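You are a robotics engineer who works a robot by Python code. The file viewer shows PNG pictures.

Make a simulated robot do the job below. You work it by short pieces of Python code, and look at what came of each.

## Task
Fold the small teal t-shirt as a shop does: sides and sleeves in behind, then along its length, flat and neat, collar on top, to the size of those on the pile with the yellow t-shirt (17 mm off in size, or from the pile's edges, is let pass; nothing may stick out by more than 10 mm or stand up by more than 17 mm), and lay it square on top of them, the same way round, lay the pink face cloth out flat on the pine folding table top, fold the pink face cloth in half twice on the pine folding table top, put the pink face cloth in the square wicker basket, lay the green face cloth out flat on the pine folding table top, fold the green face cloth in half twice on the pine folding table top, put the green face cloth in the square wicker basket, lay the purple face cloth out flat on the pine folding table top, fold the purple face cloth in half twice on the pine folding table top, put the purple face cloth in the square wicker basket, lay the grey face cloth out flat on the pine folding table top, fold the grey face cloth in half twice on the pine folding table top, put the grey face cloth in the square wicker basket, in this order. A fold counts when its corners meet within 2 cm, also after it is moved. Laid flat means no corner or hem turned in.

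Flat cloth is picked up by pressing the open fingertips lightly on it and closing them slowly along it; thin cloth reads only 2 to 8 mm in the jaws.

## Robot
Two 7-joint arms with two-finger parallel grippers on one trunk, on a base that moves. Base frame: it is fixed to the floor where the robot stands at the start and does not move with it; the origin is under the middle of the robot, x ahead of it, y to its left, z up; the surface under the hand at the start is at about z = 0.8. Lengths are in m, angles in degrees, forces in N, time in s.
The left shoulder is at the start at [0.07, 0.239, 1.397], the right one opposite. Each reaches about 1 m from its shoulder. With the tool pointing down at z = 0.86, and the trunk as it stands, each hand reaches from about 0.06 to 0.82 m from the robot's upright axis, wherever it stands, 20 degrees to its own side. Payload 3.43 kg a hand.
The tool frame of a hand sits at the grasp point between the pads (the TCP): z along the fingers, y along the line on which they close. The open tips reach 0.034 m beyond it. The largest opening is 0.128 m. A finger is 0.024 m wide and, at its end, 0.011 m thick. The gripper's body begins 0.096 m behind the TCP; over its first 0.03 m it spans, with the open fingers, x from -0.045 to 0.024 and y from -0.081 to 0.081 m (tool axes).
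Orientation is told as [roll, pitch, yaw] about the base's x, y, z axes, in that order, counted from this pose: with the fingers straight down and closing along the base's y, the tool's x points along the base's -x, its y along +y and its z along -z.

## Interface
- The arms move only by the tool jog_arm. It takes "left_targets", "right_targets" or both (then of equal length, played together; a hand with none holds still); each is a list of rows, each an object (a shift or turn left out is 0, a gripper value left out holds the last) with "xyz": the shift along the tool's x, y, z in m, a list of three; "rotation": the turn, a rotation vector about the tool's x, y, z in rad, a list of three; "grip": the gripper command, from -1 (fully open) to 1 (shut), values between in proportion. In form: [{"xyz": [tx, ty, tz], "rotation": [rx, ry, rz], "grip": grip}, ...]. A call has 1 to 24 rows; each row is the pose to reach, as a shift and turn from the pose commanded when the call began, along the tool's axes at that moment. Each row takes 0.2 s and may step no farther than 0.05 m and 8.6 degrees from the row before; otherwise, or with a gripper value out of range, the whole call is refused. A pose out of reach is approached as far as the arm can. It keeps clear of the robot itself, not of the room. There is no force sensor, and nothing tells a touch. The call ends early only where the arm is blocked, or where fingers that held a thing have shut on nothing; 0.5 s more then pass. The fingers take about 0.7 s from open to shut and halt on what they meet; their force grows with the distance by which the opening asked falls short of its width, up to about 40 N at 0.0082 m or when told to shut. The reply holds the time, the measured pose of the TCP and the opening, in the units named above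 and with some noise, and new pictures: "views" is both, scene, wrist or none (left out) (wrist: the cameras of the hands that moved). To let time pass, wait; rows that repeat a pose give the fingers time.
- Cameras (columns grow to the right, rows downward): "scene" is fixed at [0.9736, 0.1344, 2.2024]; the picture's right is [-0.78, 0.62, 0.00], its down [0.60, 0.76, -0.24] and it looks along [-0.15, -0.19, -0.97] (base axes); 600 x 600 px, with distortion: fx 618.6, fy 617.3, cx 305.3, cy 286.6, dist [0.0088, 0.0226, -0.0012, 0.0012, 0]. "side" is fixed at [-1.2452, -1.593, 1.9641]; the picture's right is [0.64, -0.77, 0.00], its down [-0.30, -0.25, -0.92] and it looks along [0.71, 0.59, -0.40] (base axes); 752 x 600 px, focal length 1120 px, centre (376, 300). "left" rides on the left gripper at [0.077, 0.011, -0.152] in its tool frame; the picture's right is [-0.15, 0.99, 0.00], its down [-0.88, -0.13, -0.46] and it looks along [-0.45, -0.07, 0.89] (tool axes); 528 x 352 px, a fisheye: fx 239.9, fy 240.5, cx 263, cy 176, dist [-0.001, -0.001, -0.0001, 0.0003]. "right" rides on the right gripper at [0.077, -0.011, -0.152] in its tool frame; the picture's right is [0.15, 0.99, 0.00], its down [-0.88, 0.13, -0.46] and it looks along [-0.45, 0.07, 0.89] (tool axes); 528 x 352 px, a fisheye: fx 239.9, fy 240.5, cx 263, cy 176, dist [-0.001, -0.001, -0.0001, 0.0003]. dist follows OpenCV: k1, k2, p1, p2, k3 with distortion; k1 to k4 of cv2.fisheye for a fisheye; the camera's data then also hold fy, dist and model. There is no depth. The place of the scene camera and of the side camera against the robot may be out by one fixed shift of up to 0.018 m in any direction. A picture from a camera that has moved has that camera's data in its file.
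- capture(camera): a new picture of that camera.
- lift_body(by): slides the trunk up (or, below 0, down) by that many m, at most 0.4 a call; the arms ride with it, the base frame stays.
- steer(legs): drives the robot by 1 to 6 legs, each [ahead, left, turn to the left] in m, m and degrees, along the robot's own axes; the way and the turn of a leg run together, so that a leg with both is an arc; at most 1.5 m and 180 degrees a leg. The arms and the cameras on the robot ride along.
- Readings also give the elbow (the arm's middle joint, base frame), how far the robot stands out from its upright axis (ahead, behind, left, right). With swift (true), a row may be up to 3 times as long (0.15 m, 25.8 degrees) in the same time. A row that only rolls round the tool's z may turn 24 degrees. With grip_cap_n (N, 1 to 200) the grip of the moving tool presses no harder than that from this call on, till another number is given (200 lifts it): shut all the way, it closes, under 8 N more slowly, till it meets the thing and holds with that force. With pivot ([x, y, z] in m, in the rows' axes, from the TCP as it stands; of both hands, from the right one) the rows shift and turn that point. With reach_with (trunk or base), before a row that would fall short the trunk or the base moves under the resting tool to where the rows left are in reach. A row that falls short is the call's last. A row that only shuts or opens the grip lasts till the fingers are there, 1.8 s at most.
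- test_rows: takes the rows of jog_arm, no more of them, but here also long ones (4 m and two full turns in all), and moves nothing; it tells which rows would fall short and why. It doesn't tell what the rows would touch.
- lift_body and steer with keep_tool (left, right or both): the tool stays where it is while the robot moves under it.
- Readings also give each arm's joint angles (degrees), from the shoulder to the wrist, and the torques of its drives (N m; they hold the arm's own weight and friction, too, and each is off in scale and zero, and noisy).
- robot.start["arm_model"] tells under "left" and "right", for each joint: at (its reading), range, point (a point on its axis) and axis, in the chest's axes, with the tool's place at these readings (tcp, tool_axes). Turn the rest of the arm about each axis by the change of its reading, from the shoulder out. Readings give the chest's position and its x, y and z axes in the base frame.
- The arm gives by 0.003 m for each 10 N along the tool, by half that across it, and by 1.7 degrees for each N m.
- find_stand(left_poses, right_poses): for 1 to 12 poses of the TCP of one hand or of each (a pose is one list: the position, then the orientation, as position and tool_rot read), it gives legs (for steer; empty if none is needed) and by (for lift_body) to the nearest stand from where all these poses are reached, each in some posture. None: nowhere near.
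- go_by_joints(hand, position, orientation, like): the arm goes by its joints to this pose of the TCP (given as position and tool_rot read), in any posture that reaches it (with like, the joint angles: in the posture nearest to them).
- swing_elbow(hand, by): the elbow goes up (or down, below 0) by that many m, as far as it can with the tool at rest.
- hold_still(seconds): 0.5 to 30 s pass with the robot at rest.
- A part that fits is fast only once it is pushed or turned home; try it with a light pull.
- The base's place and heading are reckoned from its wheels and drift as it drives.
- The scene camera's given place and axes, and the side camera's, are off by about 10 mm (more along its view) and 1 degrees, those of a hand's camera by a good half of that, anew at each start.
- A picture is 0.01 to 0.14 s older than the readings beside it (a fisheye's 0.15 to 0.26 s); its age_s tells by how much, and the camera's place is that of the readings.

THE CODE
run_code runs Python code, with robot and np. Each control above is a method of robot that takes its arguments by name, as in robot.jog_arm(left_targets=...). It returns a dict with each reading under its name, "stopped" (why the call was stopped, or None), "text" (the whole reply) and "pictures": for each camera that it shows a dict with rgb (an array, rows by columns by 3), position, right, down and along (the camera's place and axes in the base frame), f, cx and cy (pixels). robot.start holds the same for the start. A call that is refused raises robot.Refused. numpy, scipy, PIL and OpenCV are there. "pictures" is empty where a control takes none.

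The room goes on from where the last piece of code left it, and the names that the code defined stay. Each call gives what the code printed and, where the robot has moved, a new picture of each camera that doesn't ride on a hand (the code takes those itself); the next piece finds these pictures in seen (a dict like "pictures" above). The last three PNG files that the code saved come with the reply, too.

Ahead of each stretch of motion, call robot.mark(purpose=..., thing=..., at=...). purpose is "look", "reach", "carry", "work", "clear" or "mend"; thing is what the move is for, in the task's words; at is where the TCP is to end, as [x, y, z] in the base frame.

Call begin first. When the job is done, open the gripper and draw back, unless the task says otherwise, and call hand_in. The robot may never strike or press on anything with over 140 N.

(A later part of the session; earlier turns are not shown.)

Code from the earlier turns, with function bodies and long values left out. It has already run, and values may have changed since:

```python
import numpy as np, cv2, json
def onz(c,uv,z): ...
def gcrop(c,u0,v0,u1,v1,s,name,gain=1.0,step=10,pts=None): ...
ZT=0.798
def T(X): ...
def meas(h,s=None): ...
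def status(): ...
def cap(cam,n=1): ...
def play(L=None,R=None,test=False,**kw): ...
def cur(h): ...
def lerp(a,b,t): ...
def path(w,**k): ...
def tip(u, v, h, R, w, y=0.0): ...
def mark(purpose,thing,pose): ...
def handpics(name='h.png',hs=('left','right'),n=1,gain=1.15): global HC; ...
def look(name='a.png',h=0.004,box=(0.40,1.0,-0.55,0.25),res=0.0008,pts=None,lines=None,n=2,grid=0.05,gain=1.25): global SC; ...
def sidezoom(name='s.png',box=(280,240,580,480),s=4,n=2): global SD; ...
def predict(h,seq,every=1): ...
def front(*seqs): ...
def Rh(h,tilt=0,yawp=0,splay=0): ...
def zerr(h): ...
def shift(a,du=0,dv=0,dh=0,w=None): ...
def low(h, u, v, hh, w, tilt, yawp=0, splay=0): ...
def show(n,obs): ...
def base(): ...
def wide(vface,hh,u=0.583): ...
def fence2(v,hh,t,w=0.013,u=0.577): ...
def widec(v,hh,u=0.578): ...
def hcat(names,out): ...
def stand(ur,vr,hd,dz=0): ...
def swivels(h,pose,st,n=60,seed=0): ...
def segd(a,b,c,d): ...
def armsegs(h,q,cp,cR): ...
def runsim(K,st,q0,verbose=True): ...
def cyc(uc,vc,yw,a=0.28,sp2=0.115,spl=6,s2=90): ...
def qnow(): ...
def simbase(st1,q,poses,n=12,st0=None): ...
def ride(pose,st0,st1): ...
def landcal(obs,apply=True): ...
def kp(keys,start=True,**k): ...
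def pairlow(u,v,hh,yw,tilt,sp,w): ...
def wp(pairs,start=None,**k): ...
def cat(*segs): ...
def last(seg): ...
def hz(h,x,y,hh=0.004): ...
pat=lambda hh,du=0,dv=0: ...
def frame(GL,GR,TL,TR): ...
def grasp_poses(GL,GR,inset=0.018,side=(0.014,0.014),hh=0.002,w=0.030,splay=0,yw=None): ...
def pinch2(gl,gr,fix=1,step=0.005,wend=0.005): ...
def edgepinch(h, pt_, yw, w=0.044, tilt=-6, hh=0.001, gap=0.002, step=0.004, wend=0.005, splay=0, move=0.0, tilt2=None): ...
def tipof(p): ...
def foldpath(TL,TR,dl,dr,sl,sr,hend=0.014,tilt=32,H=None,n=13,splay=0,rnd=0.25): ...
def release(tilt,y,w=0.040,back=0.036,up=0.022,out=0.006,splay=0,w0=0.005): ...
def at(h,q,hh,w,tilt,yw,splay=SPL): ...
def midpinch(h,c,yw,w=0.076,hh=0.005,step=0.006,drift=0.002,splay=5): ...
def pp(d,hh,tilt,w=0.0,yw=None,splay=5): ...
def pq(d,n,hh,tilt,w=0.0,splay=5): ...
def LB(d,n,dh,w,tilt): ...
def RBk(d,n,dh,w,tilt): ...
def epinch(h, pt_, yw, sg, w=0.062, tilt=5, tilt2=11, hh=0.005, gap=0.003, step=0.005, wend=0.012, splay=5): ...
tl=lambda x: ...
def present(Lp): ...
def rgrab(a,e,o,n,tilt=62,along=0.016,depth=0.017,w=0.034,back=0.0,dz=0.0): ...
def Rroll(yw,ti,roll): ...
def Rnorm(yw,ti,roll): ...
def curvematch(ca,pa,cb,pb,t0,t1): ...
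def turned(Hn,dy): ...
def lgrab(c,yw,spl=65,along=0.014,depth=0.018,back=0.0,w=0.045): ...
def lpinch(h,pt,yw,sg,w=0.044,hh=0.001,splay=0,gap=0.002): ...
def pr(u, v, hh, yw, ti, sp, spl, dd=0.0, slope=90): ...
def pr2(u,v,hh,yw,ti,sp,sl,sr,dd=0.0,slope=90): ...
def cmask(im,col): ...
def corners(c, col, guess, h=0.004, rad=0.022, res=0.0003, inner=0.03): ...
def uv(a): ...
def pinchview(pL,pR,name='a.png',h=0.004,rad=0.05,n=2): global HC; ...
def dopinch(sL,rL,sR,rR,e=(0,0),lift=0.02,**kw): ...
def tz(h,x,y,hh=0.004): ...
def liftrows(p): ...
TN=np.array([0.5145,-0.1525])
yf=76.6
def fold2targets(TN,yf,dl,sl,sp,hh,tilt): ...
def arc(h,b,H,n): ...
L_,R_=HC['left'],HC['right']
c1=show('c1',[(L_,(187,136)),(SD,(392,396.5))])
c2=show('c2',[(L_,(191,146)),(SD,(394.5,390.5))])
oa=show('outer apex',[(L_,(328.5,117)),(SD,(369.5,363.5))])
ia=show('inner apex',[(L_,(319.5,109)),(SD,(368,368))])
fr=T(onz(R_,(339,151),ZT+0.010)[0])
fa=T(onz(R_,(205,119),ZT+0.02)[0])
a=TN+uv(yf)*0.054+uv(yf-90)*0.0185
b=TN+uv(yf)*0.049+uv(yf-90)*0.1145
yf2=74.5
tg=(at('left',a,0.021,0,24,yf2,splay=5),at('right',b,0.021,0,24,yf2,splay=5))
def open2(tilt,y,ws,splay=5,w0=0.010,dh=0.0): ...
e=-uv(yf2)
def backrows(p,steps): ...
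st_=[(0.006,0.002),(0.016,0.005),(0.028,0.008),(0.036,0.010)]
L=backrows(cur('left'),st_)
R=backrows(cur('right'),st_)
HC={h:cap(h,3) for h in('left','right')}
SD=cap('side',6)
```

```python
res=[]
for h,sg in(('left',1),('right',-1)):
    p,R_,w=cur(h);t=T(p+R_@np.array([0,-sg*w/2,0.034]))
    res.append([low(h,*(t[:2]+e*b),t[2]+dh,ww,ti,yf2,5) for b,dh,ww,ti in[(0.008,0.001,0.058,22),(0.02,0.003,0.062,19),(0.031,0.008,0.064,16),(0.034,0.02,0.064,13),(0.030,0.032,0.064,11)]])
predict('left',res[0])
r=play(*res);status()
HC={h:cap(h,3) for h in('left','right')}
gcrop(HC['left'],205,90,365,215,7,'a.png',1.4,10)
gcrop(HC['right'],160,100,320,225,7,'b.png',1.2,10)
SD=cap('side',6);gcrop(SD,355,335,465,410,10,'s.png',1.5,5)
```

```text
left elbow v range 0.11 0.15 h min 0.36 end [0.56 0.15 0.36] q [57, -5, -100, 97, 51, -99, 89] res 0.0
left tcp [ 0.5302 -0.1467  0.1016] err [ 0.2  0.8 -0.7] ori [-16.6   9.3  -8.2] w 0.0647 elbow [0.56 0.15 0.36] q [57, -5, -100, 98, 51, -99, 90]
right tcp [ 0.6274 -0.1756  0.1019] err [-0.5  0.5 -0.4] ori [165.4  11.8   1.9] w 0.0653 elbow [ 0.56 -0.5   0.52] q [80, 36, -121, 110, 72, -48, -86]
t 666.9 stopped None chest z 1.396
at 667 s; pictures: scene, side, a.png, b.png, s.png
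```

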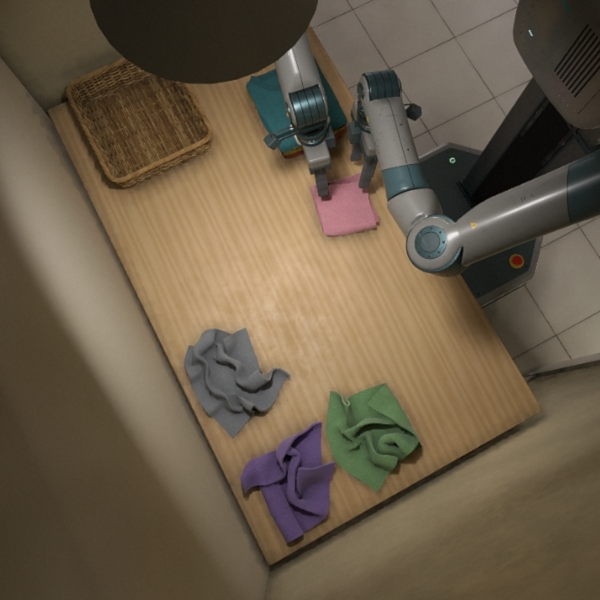

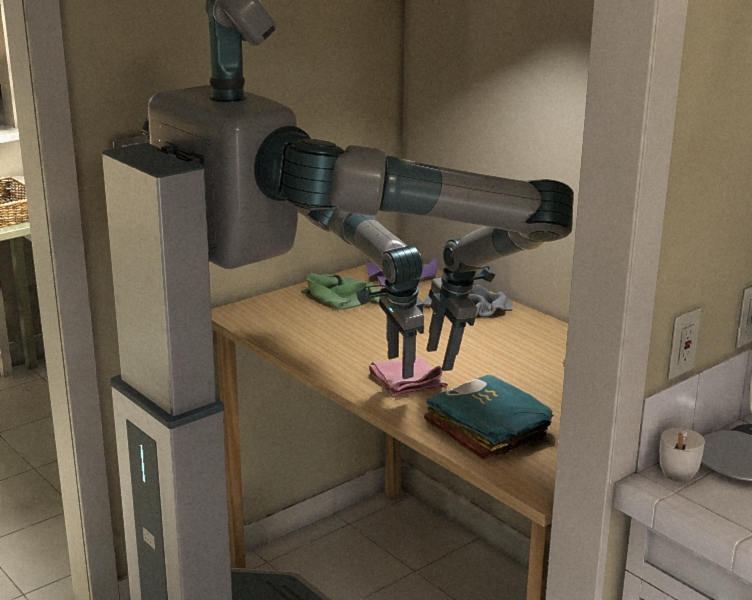

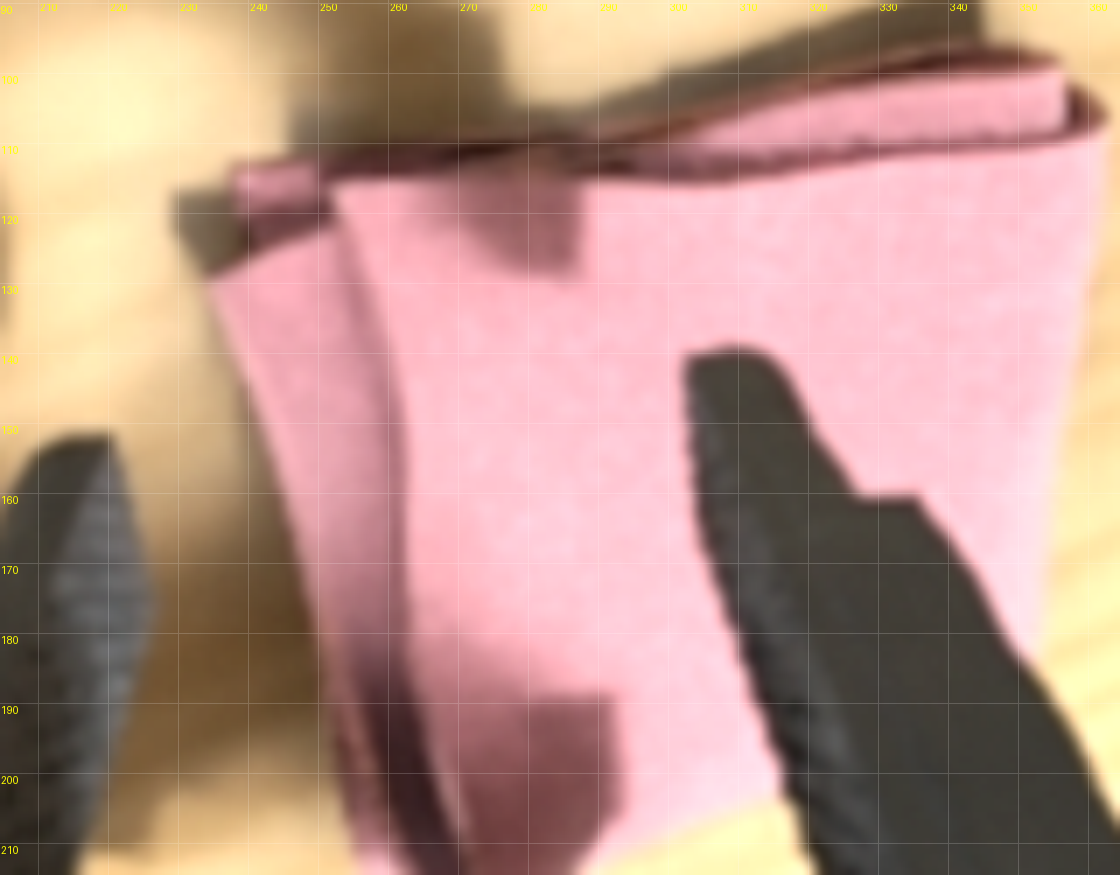

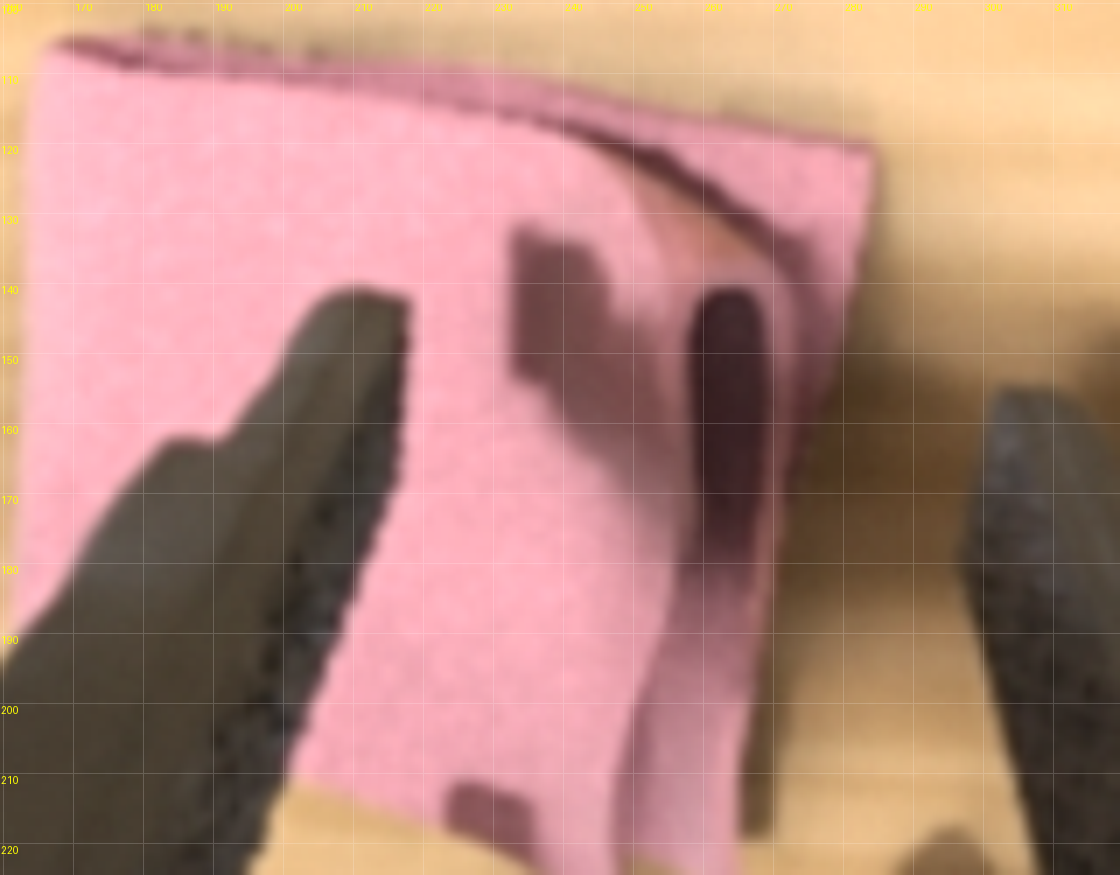

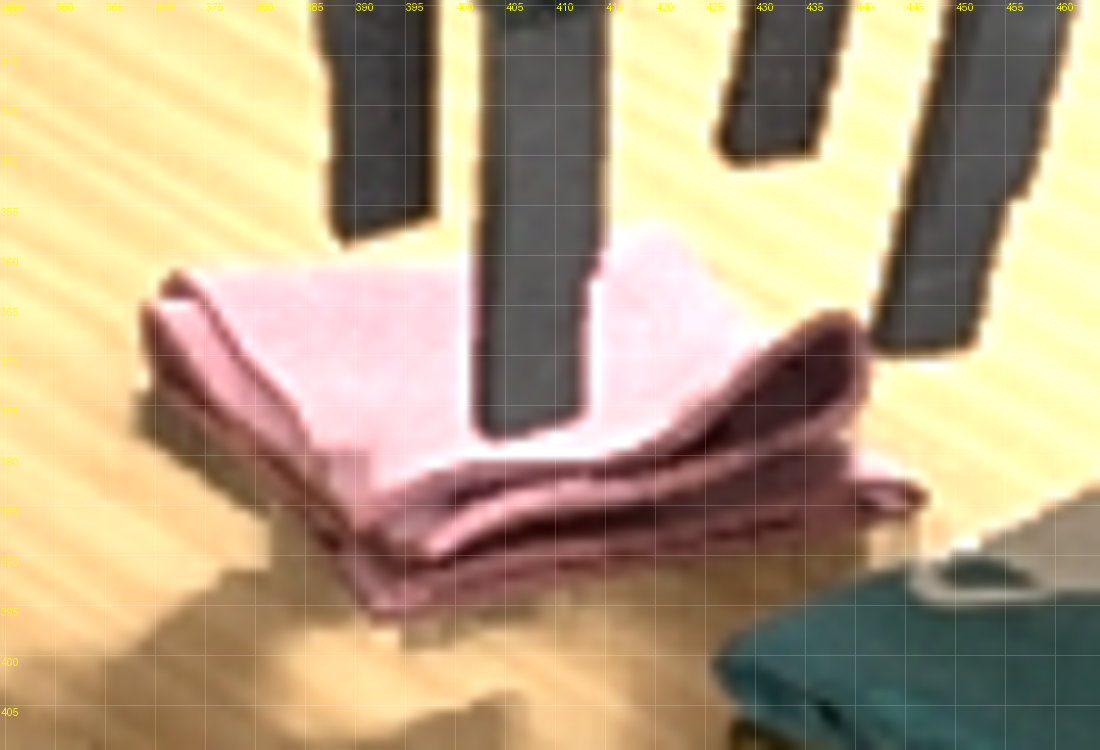

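```python
L_=HC['left']
C={}
for n_,a,b in[('c1',(237.5,113),(392,396)),('c2',(239,123),(394.5,392.5)),('c3',(234,129.5),(397,389.5)),('c4',(252,116),(389.5,386.8))]: C[n_]=show(n_,[(L_,a),(SD,b)])
def gaps(C):
    ks=list(C)
    for i in range(len(ks)):
        for j in range(i+1,len(ks)): d=C[ks[i]]-C[ks[j]];print(ks[i],ks[j],'xy %.1f 3d %.1f'%(np.linalg.norm(d[:2])*1000,np.linalg.norm(d)*1000),end=' | ')
    print()
gaps(C)
for k,p in C.items(): print(k,'s',round((p[:2]-TN)@uv(yf),4),'t',round((p[:2]-TN)@uv(yf-90),4))
gcrop(SD,378,372,418,402,26,'s.png',1.9,5)
gcrop(L_,222,100,282,150,16,'a.png',1.4,5)
```

```text
c1 [ 0.5109 -0.145   0.0033] [0.0002 0.0002]
c2 [ 0.5175 -0.1474  0.0112] [0.0014 0.0014]
c3 [ 0.518  -0.1544  0.0212] [0.0009 0.0009]
c4 [ 0.5144 -0.1331  0.0205] [0.0008 0.0008]
c1 c2 xy 7.0 3d 10.6 | c1 c3 xy 11.8 3d 21.5 | c1 c4 xy 12.4 3d 21.2 | c2 c3 xy 7.0 3d 12.2 | c2 c4 xy 14.6 3d 17.3 | c3 c4 xy 21.6 3d 21.6 | 
c1 s 0.0065 t -0.0053
c2 s 0.0056 t 0.0017
c3 s -0.001 t 0.0039
c4 s 0.0188 t -0.0046
at 667 s; pictures: s.png, a.png
```

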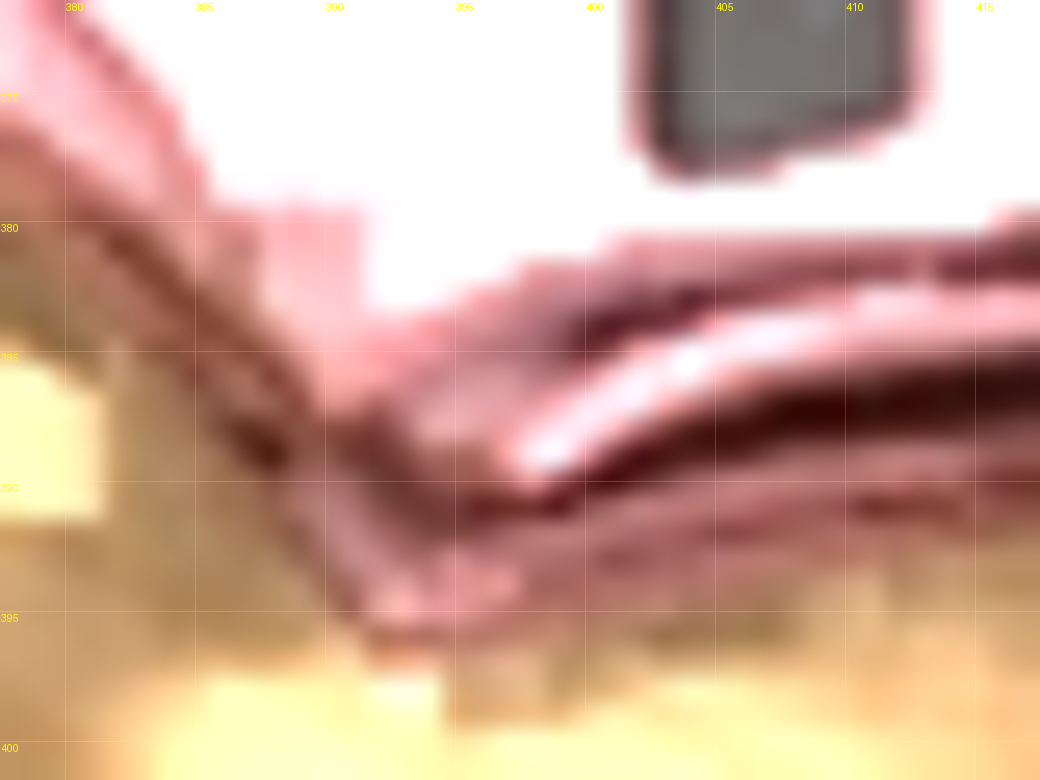

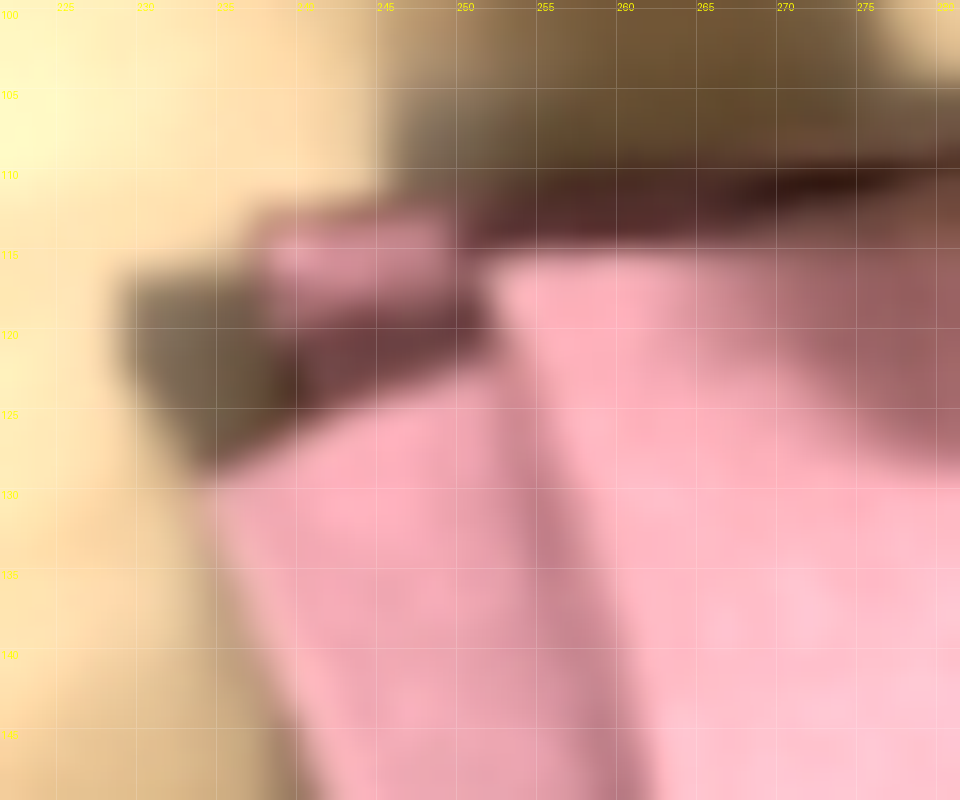

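```python
def ST(s,t): return TN+uv(yf)*s+uv(yf-90)*t
ya=87;o=ST(0.0115,0.012)
def strokeP(w,hin,hout=0.0105,dh=0.0): return low('left',o[0],o[1],hout+dh,w,np.degrees(np.arcsin((hin-hout)/w)),ya,4)
s0=strokeP(0.029,0.0172)
Ld=path([cur('left'),shift(s0,dh=0.028),s0],step=0.011,ang=6)
Ls=[strokeP(0.025,0.0168),strokeP(0.021,0.0165),strokeP(0.0175,0.0162),strokeP(0.0175,0.0162)]
Lu=[shift(Ls[-1],dh=0.006),shift(Ls[-1],dh=0.02),shift(Ls[-1],dh=0.045,w=0.04)]
def inR(s,hh,w=0.03,t=0.113): q=ST(s,t);return tip(q[0],q[1],hh,Rh('right',-4,yf,11),w,y=w/2)
Rd=path([cur('right'),inR(0.056,0.055),inR(0.054,0.022)],step=0.011,ang=6)
Ld,Rd=front(Ld,Rd)
Rs=[inR(0.042,0.021),inR(0.026,0.020),inR(0.012,0.017),inR(0.009,0.012)]
Ru=[inR(0.009,0.018),inR(0.009,0.034),inR(0.009,0.06,0.04)]
n=len(Ld);print(n,tipof(Rs[-1]).round(3))
predict('left',Ld+Ls+Lu);predict('right',Rd+Rs+Ru)
runsim([('a',(Ld[n//2],Rd[n//2])),('b',(Ld[-1],Rd[-1])),('c',(Ls[-1],Rs[-1]))],base(),qnow())
r=play(Ld+Ls+Lu,Rd+Rs+Ru,test=True)
```

```text
10 [ 0.63  -0.155  0.011]
left elbow v range 0.11 0.15 h min 0.33 end [0.54 0.11 0.35] q [54, -9, -99, 88, 54, -106, 97] res 0.0002
right elbow v range -0.49 -0.37 h min 0.48 end [ 0.6  -0.41  0.52] q [81, 23, -122, 96, 89, -60, -94] res 0.0001
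a      | l el [0.55 0.14 0.35] q [54, -5, -99, 92, 51, -100, 95]  | r el [ 0.61 -0.39  0.51] q [80, 21, -121, 94, 88, -58, -92]  gap 0.068
b      | l el [0.53 0.14 0.33] q [52, -6, -101, 88, 50, -97, 95]  | r el [ 0.61 -0.36  0.49] q [76, 17, -122, 87, 89, -59, -95]  gap 0.076
c      | l el [0.53 0.11 0.34] q [52, -10, -102, 81, 51, -101, 95]  | r el [ 0.6  -0.4   0.49] q [76, 22, -123, 90, 87, -57, -96]  gap 0.062
test 17 rows: every row is in reach
at 667 s; pictures: scene, side
```

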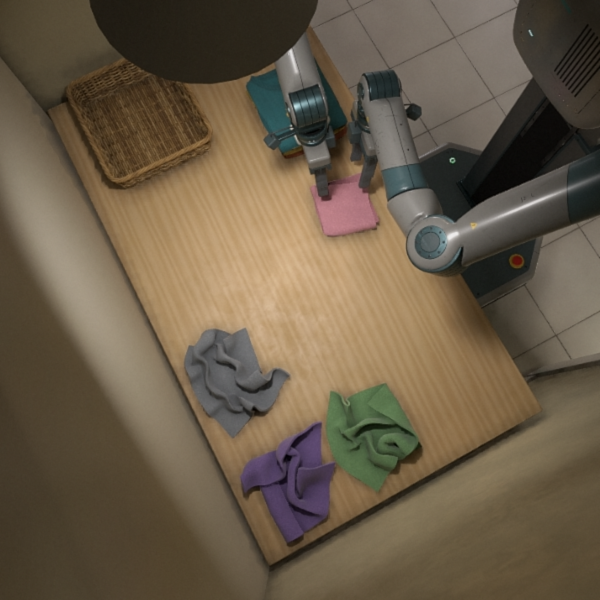

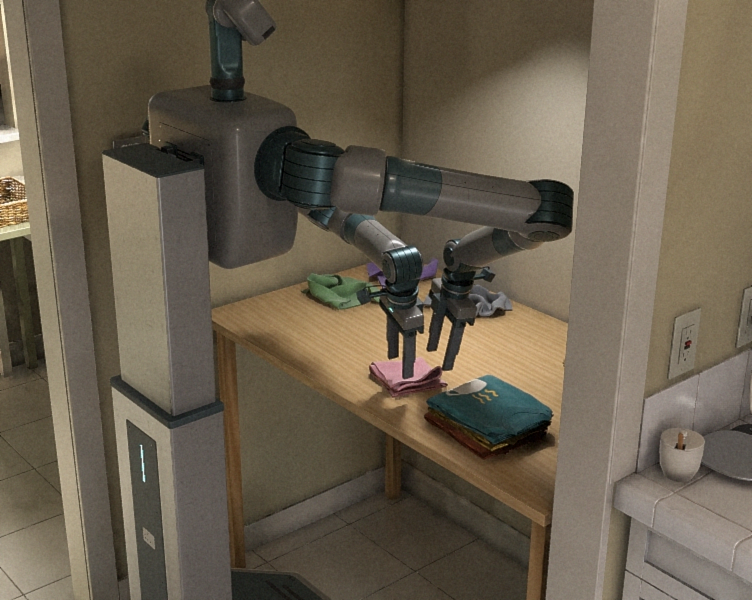

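```python
def inR(s,hh,w=None,t=0.113): 
    w=w or s+0.014;q=ST(s,t);return tip(q[0],q[1],hh,Rh('right',-2,yf,11),w,y=-w/2)
Rd=path([cur('right'),inR(0.054,0.055),inR(0.054,0.022)],step=0.011,ang=6)
Ld=path([cur('left'),shift(s0,dh=0.028),s0],step=0.011,ang=6)
Ld,Rd=front(Ld,Rd)
Rs=[inR(0.042,0.021),inR(0.028,0.020),inR(0.016,0.017),inR(0.012,0.012)]
print(tipof(Rs[-1]).round(3),ST(0.012,0.113).round(3))
mark('mend','pink face cloth',s0)
r=play(Ld,Rd);print(zerr('left'),zerr('right'))
HC={h:cap(h,2) for h in('left','right')};gcrop(HC['left'],215,105,335,195,9,'a.png',1.8,10)
r=play(Ls,Rs);status()
HC={h:cap(h,2) for h in('left','right')};gcrop(HC['left'],215,105,335,195,9,'b.png',1.8,10)
SD=cap('side',6);gcrop(SD,355,335,465,410,10,'s.png',1.5,5)
```

```text
[ 0.624 -0.18   0.012] [ 0.627 -0.167]
0.0007504324523889272 -0.00024157577935146612
left tcp [ 0.5265 -0.1463  0.0463] err [0.2 0.5 0.9] ori [-4.5 18.6 -5.5] w 0.0168 elbow [0.53 0.11 0.34] q [52, -10, -102, 83, 51, -102, 96]
right tcp [ 0.6307 -0.178   0.0478] err [-0.1  2.   2. ] ori [166.8   0.9  11.1] w 0.0244 elbow [ 0.59 -0.43  0.49] q [77, 26, -124, 95, 85, -55, -96]
t 670.2 stopped None chest z 1.3956
at 670 s; pictures: scene, side, a.png, b.png, s.png
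```

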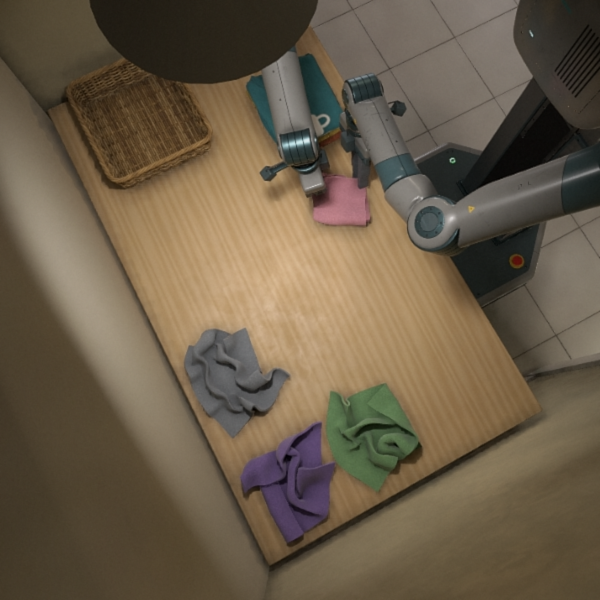

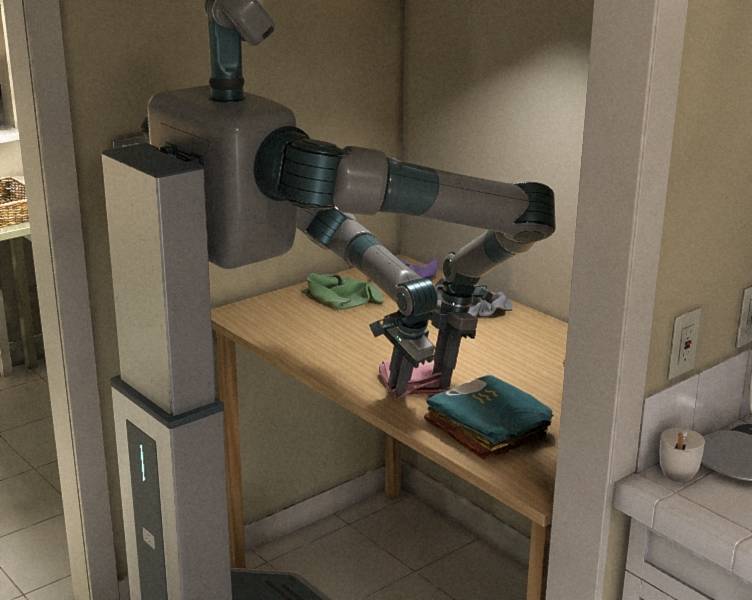

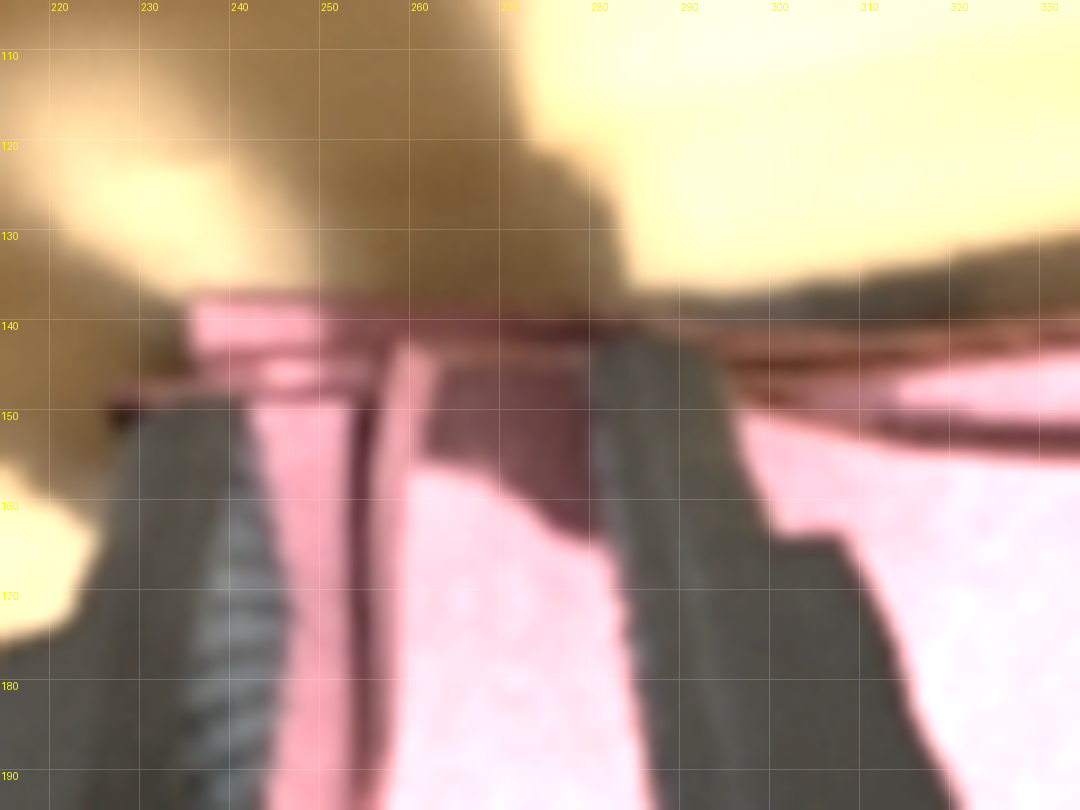

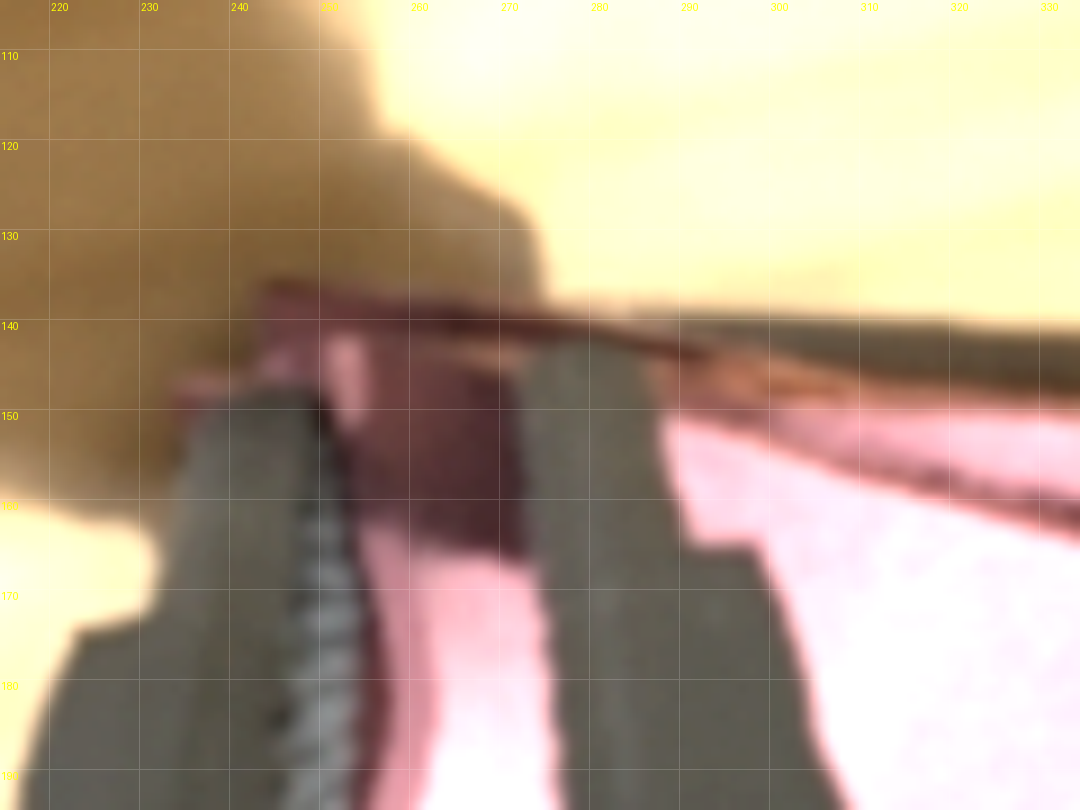

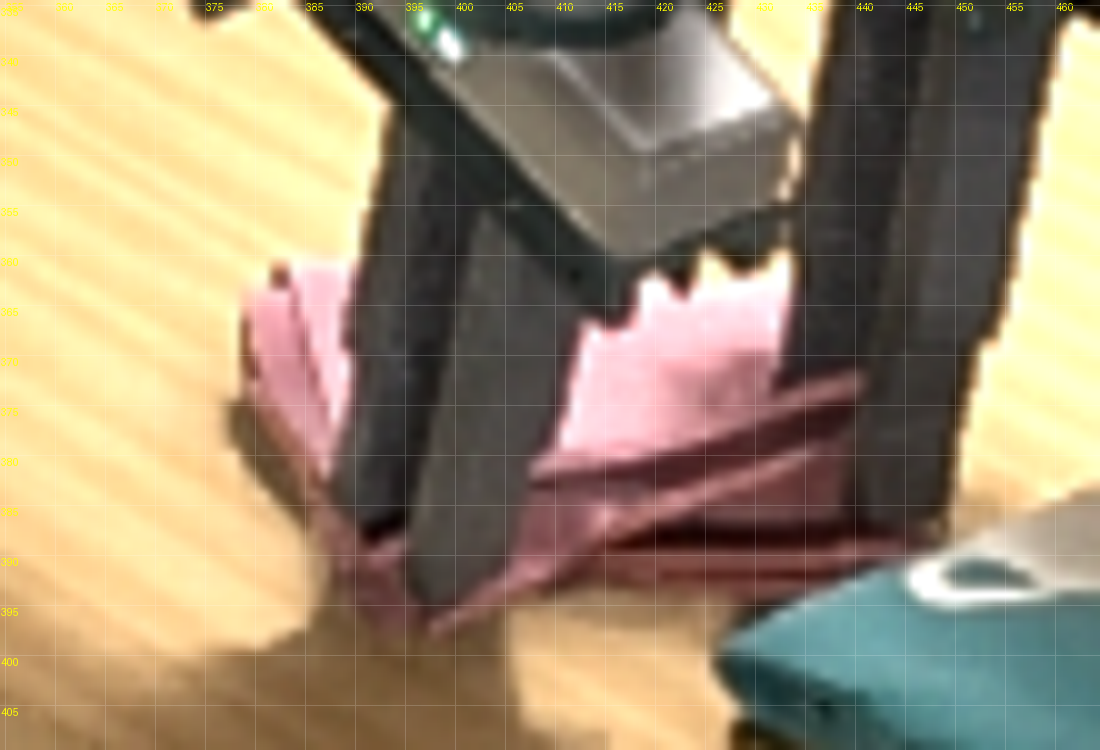

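```python
cl,cr=cur('left'),cur('right')
Lu=[shift(cl,dh=0.006),shift(cl,dh=0.02,w=0.024),shift(cl,dh=0.045,w=0.05),shift(cl,dh=0.055,w=0.062)]
Ru=[shift(cr,dh=0.006,w=0.028),shift(cr,dh=0.02,w=0.034),shift(cr,dh=0.045,w=0.05),shift(cr,dh=0.055,w=0.062)]
mark('clear','pink face cloth',Lu[-1])
r=play(Lu,Ru);status()
HC={h:cap(h,3) for h in('left','right')}
gcrop(HC['left'],205,90,365,215,7,'a.png',1.4,10)
gcrop(HC['right'],160,100,320,225,7,'b.png',1.2,10)
SD=cap('side',8);gcrop(SD,365,345,460,410,12,'s.png',1.5,5)
```

```text
left tcp [ 0.5266 -0.1458  0.0995] err [ 0.2  1.  -0.9] ori [-4.5 18.7 -5.5] w 0.0621 elbow [0.56 0.11 0.37] q [58, -10, -102, 90, 58, -105, 101]
right tcp [ 0.6306 -0.1796  0.1005] err [-0.2  0.4 -0.3] ori [166.7   0.8  11.3] w 0.0615 elbow [ 0.59 -0.45  0.53] q [82, 29, -122, 101, 87, -59, -94]
t 671.6 stopped None chest z 1.3948
at 672 s; pictures: scene, side, a.png, b.png, s.png
```

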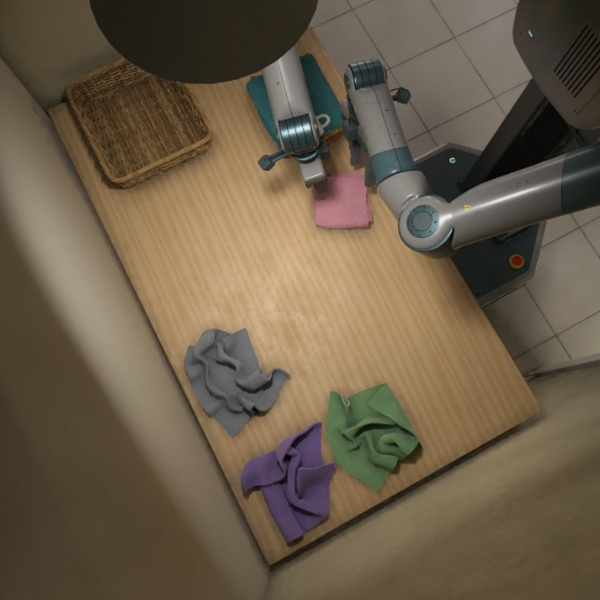

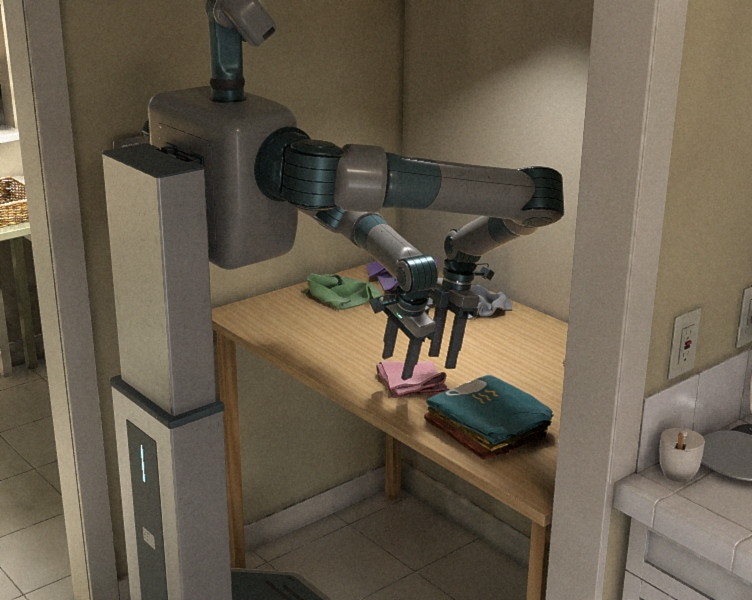

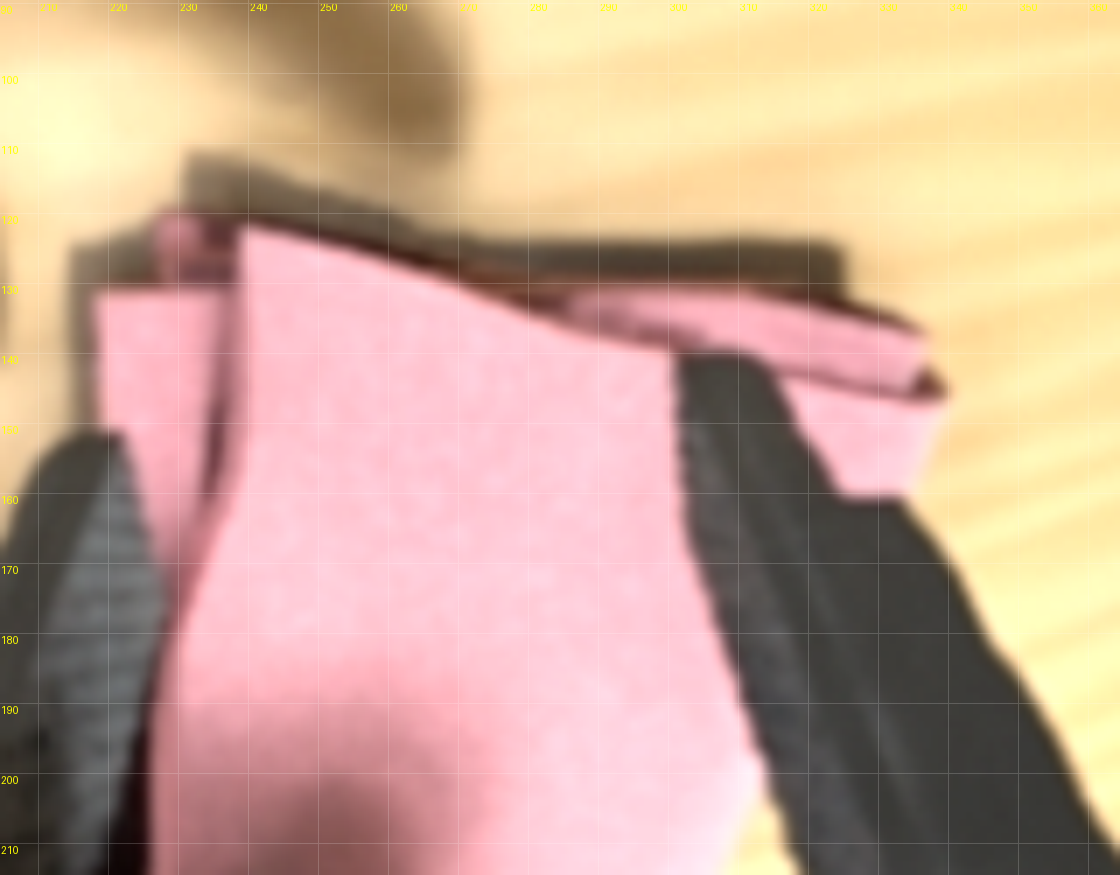

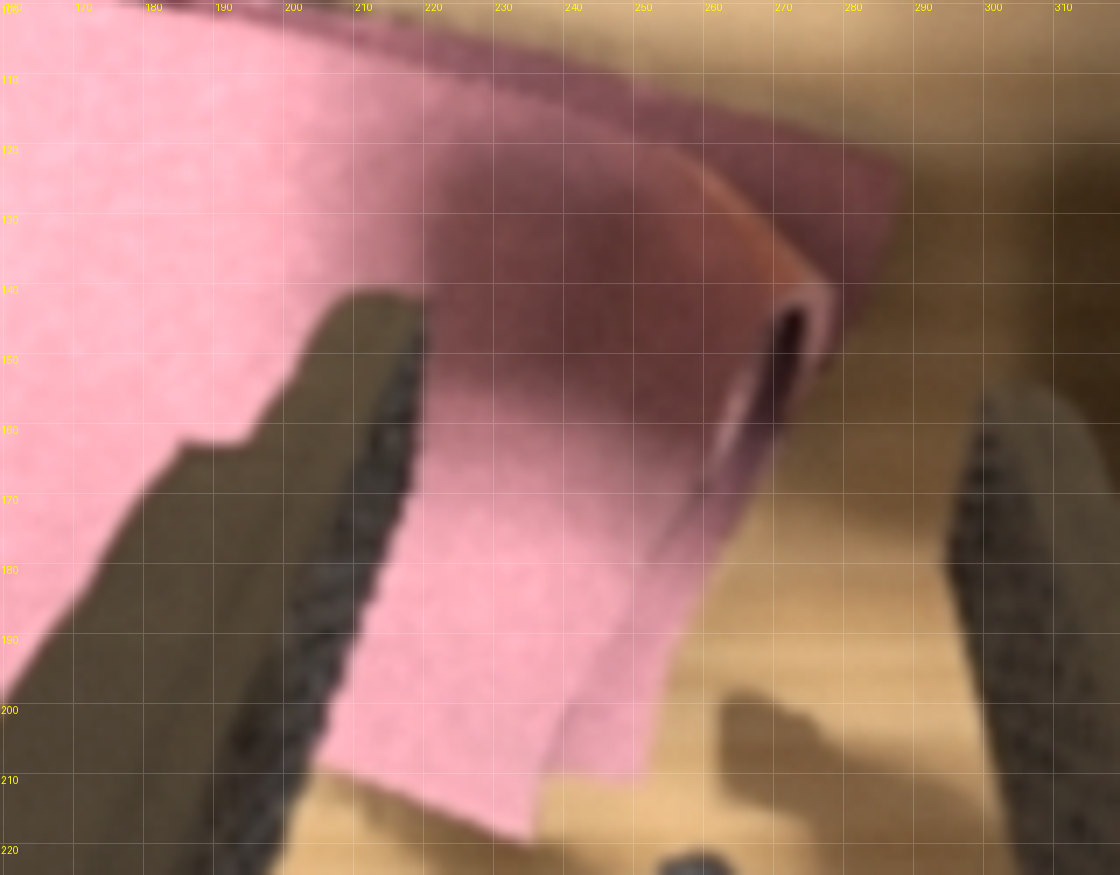

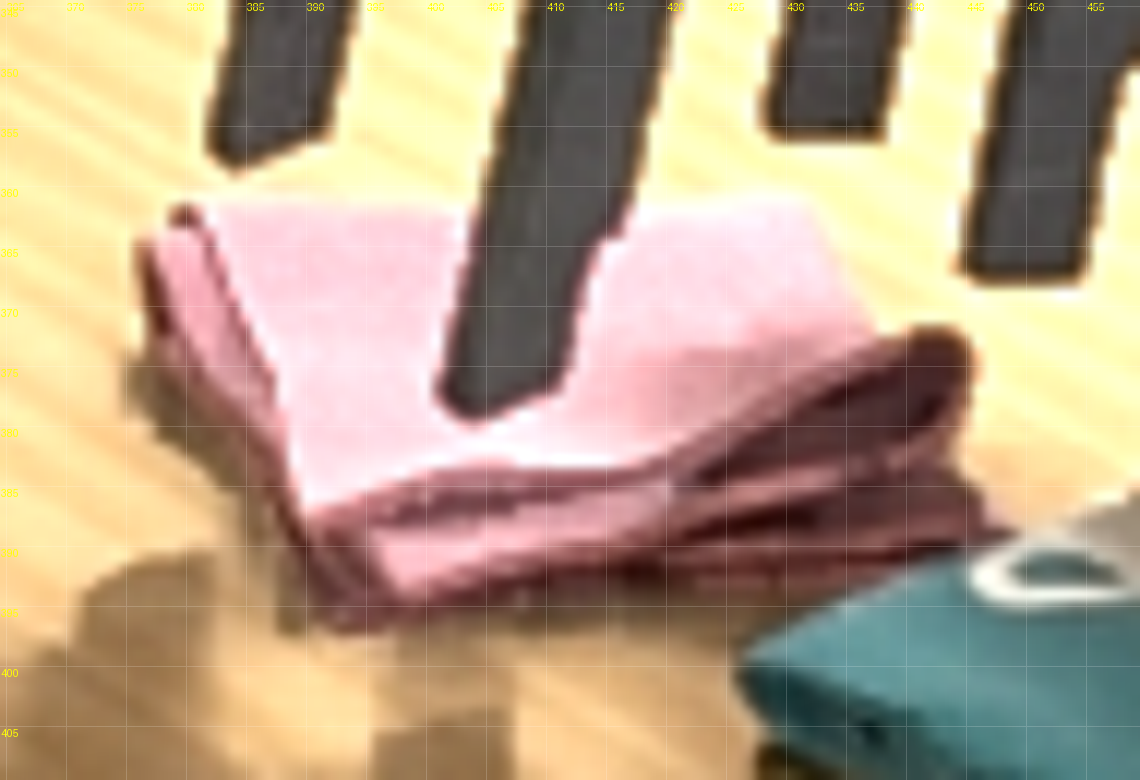

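```python
L_,R_=HC['left'],HC['right']
C={}
C['c1']=show('c1',[(L_,(227,119.5)),(SD,(392,396.5))]);C['c2']=show('c2',[(L_,(227.5,127)),(SD,(394.5,394))])
C['c3']=show('c3',[(L_,(218,131.5)),(R_,(251.5,212)),(SD,(397.5,394.5))]);C['c4']=show('c4',[(L_,(239,121.5)),(R_,(235.5,220)),(SD,(389.8,388))])
gaps(C)
look('a.png',box=(0.47,0.72,-0.27,0.02),res=0.0003,n=6,h=0.02)
```

```text
c1 [ 0.5092 -0.1471  0.0034] [0.0003 0.0003]
c2 [ 0.515  -0.1491  0.0086] [0.0005 0.0005]
c3 [ 0.5125 -0.1618  0.0153] [0.0024 0.0017 0.0018]
c4 [ 0.5075 -0.141   0.0239] [0.0019 0.0014 0.0011]
c1 c2 xy 6.2 3d 8.1 | c1 c3 xy 15.0 3d 19.1 | c1 c4 xy 6.3 3d 21.4 | c2 c3 xy 12.9 3d 14.5 | c2 c4 xy 11.1 3d 18.9 | c3 c4 xy 21.3 3d 23.0 |
at 672 s; pictures: a.png
```

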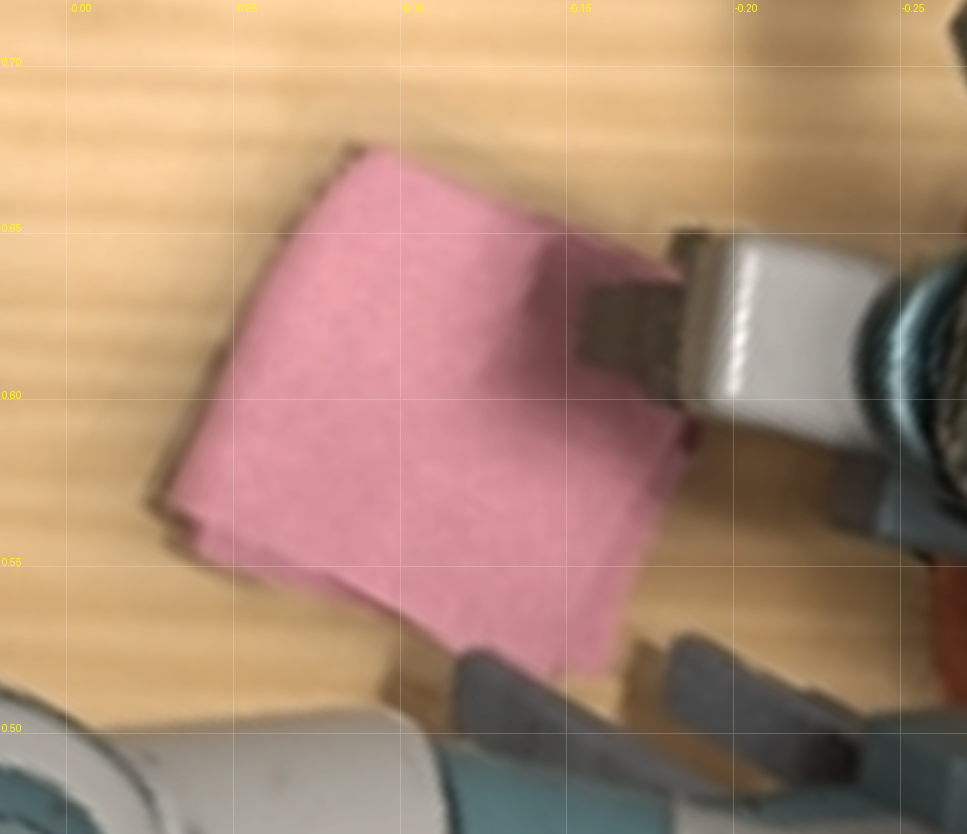

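```python
sp_=lambda x,y:(365+x/12-0.5,345+y/12-0.5)
print('layer4');E4=curvematch(R_,[(236,212),(241,198),(250,182),(260,167),(267,152),(273,141)],SD,[sp_(*p) for p in[(303,520),(400,485),(480,473),(600,474),(680,452),(780,395),(870,345),(940,332)]],0.2,0.4)
print('layer3');E3=curvematch(R_,[(252,205),(255,192),(261,178),(268,165),(274,155),(277,145)],SD,[sp_(*p) for p in[(400,600),(500,572),(620,545),(720,505),(830,472),(920,440),(968,385)]],0.2,0.4)
print('low far end',T(onz(R_,(289,123),ZT+0.008)[0]).round(4),'low edge',T(onz(R_,(279,148),ZT+0.008)[0]).round(4))
for E in (E4,E3): print(np.round([( (p[:2]-C['c3'][:2])@uv(67),(p[:2]-C['c3'][:2])@uv(-23),p[2]) for p in E],4).tolist())
for p in (C['c1'],C['c2'],C['c4'],T(onz(R_,(289,123),ZT+0.008)[0])): print(np.round(((p[:2]-C['c3'][:2])@uv(67),(p[:2]-C['c3'][:2])@uv(-23),p[2]),4))
```

```text
layer4
(236, 212) [ 0.5233 -0.1455  0.0259] 0.03 [397. 385.]
(241, 198) [ 0.5458 -0.1547  0.0256] 0.03 [407. 384.]
(250, 182) [ 0.5687 -0.1676  0.0257] 0.04 [419. 383.]
(260, 167) [ 0.5975 -0.1808  0.0391] 0.04 [432. 376.]
(267, 152) [ 0.6173 -0.1887  0.0444] 0.05 [441. 372.]
(273, 141) [ 0.6263 -0.1946  0.0412] 3.32 [446. 373.]
layer3
(252, 205) [ 0.5218 -0.1645  0.0139] 0.03 [402. 393.]
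(255, 192) [ 0.5438 -0.1704  0.0145] 0.08 [411. 391.]
(261, 178) [ 0.5676 -0.1793  0.0187] 0.05 [422. 388.]
(268, 165) [ 0.5879 -0.1882  0.0233] 0.06 [431. 385.]
(274, 155) [ 0.6021 -0.1949  0.027 ] 0.05 [438. 382.]
(277, 145) [ 0.6181 -0.1981  0.0348] 0.02 [444. 378.]
low far end [ 0.6266 -0.2119  0.008 ] low edge [ 0.598  -0.2008  0.008 ]
[[0.0191, 0.0035, 0.0259], [0.0195, 0.0279, 0.0256], [0.0166, 0.054, 0.0257], [0.0157, 0.0857, 0.0391], [0.0162, 0.107, 0.0444], [0.0143, 0.1176, 0.0412]]
[[0.0011, 0.0096, 0.0139], [0.0043, 0.0321, 0.0145], [0.0053, 0.0576, 0.0187], [0.0051, 0.0797, 0.0233], [0.0045, 0.0954, 0.027], [0.0078, 0.1113, 0.0348]]
[ 0.0122 -0.0088  0.0034]
[ 0.0126 -0.0027  0.0086]
[ 0.0171 -0.0128  0.0239]
[-0.0016  0.1246  0.008 ]
at 672 s; pictures: none, as the robot has not moved
```

```python
status()
look('a.png',0.006,(0.42,1.14,-0.68,0.54),0.001)
handpics('h.png')
sidezoom()
```

```text
left tcp [ 0.5266 -0.1458  0.0995] err [ 0.2  1.  -0.9] ori [-4.5 18.7 -5.5] w 0.0621 elbow [0.56 0.11 0.37] q [58, -10, -102, 90, 58, -105, 101]
right tcp [ 0.6306 -0.1796  0.1005] err [-0.2  0.4 -0.3] ori [166.7   0.8  11.3] w 0.0615 elbow [ 0.59 -0.45  0.53] q [82, 29, -122, 101, 87, -59, -94]
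t 671.6 stopped None chest z 1.3948
at 672 s; pictures: a.png, h.png, s.png
```

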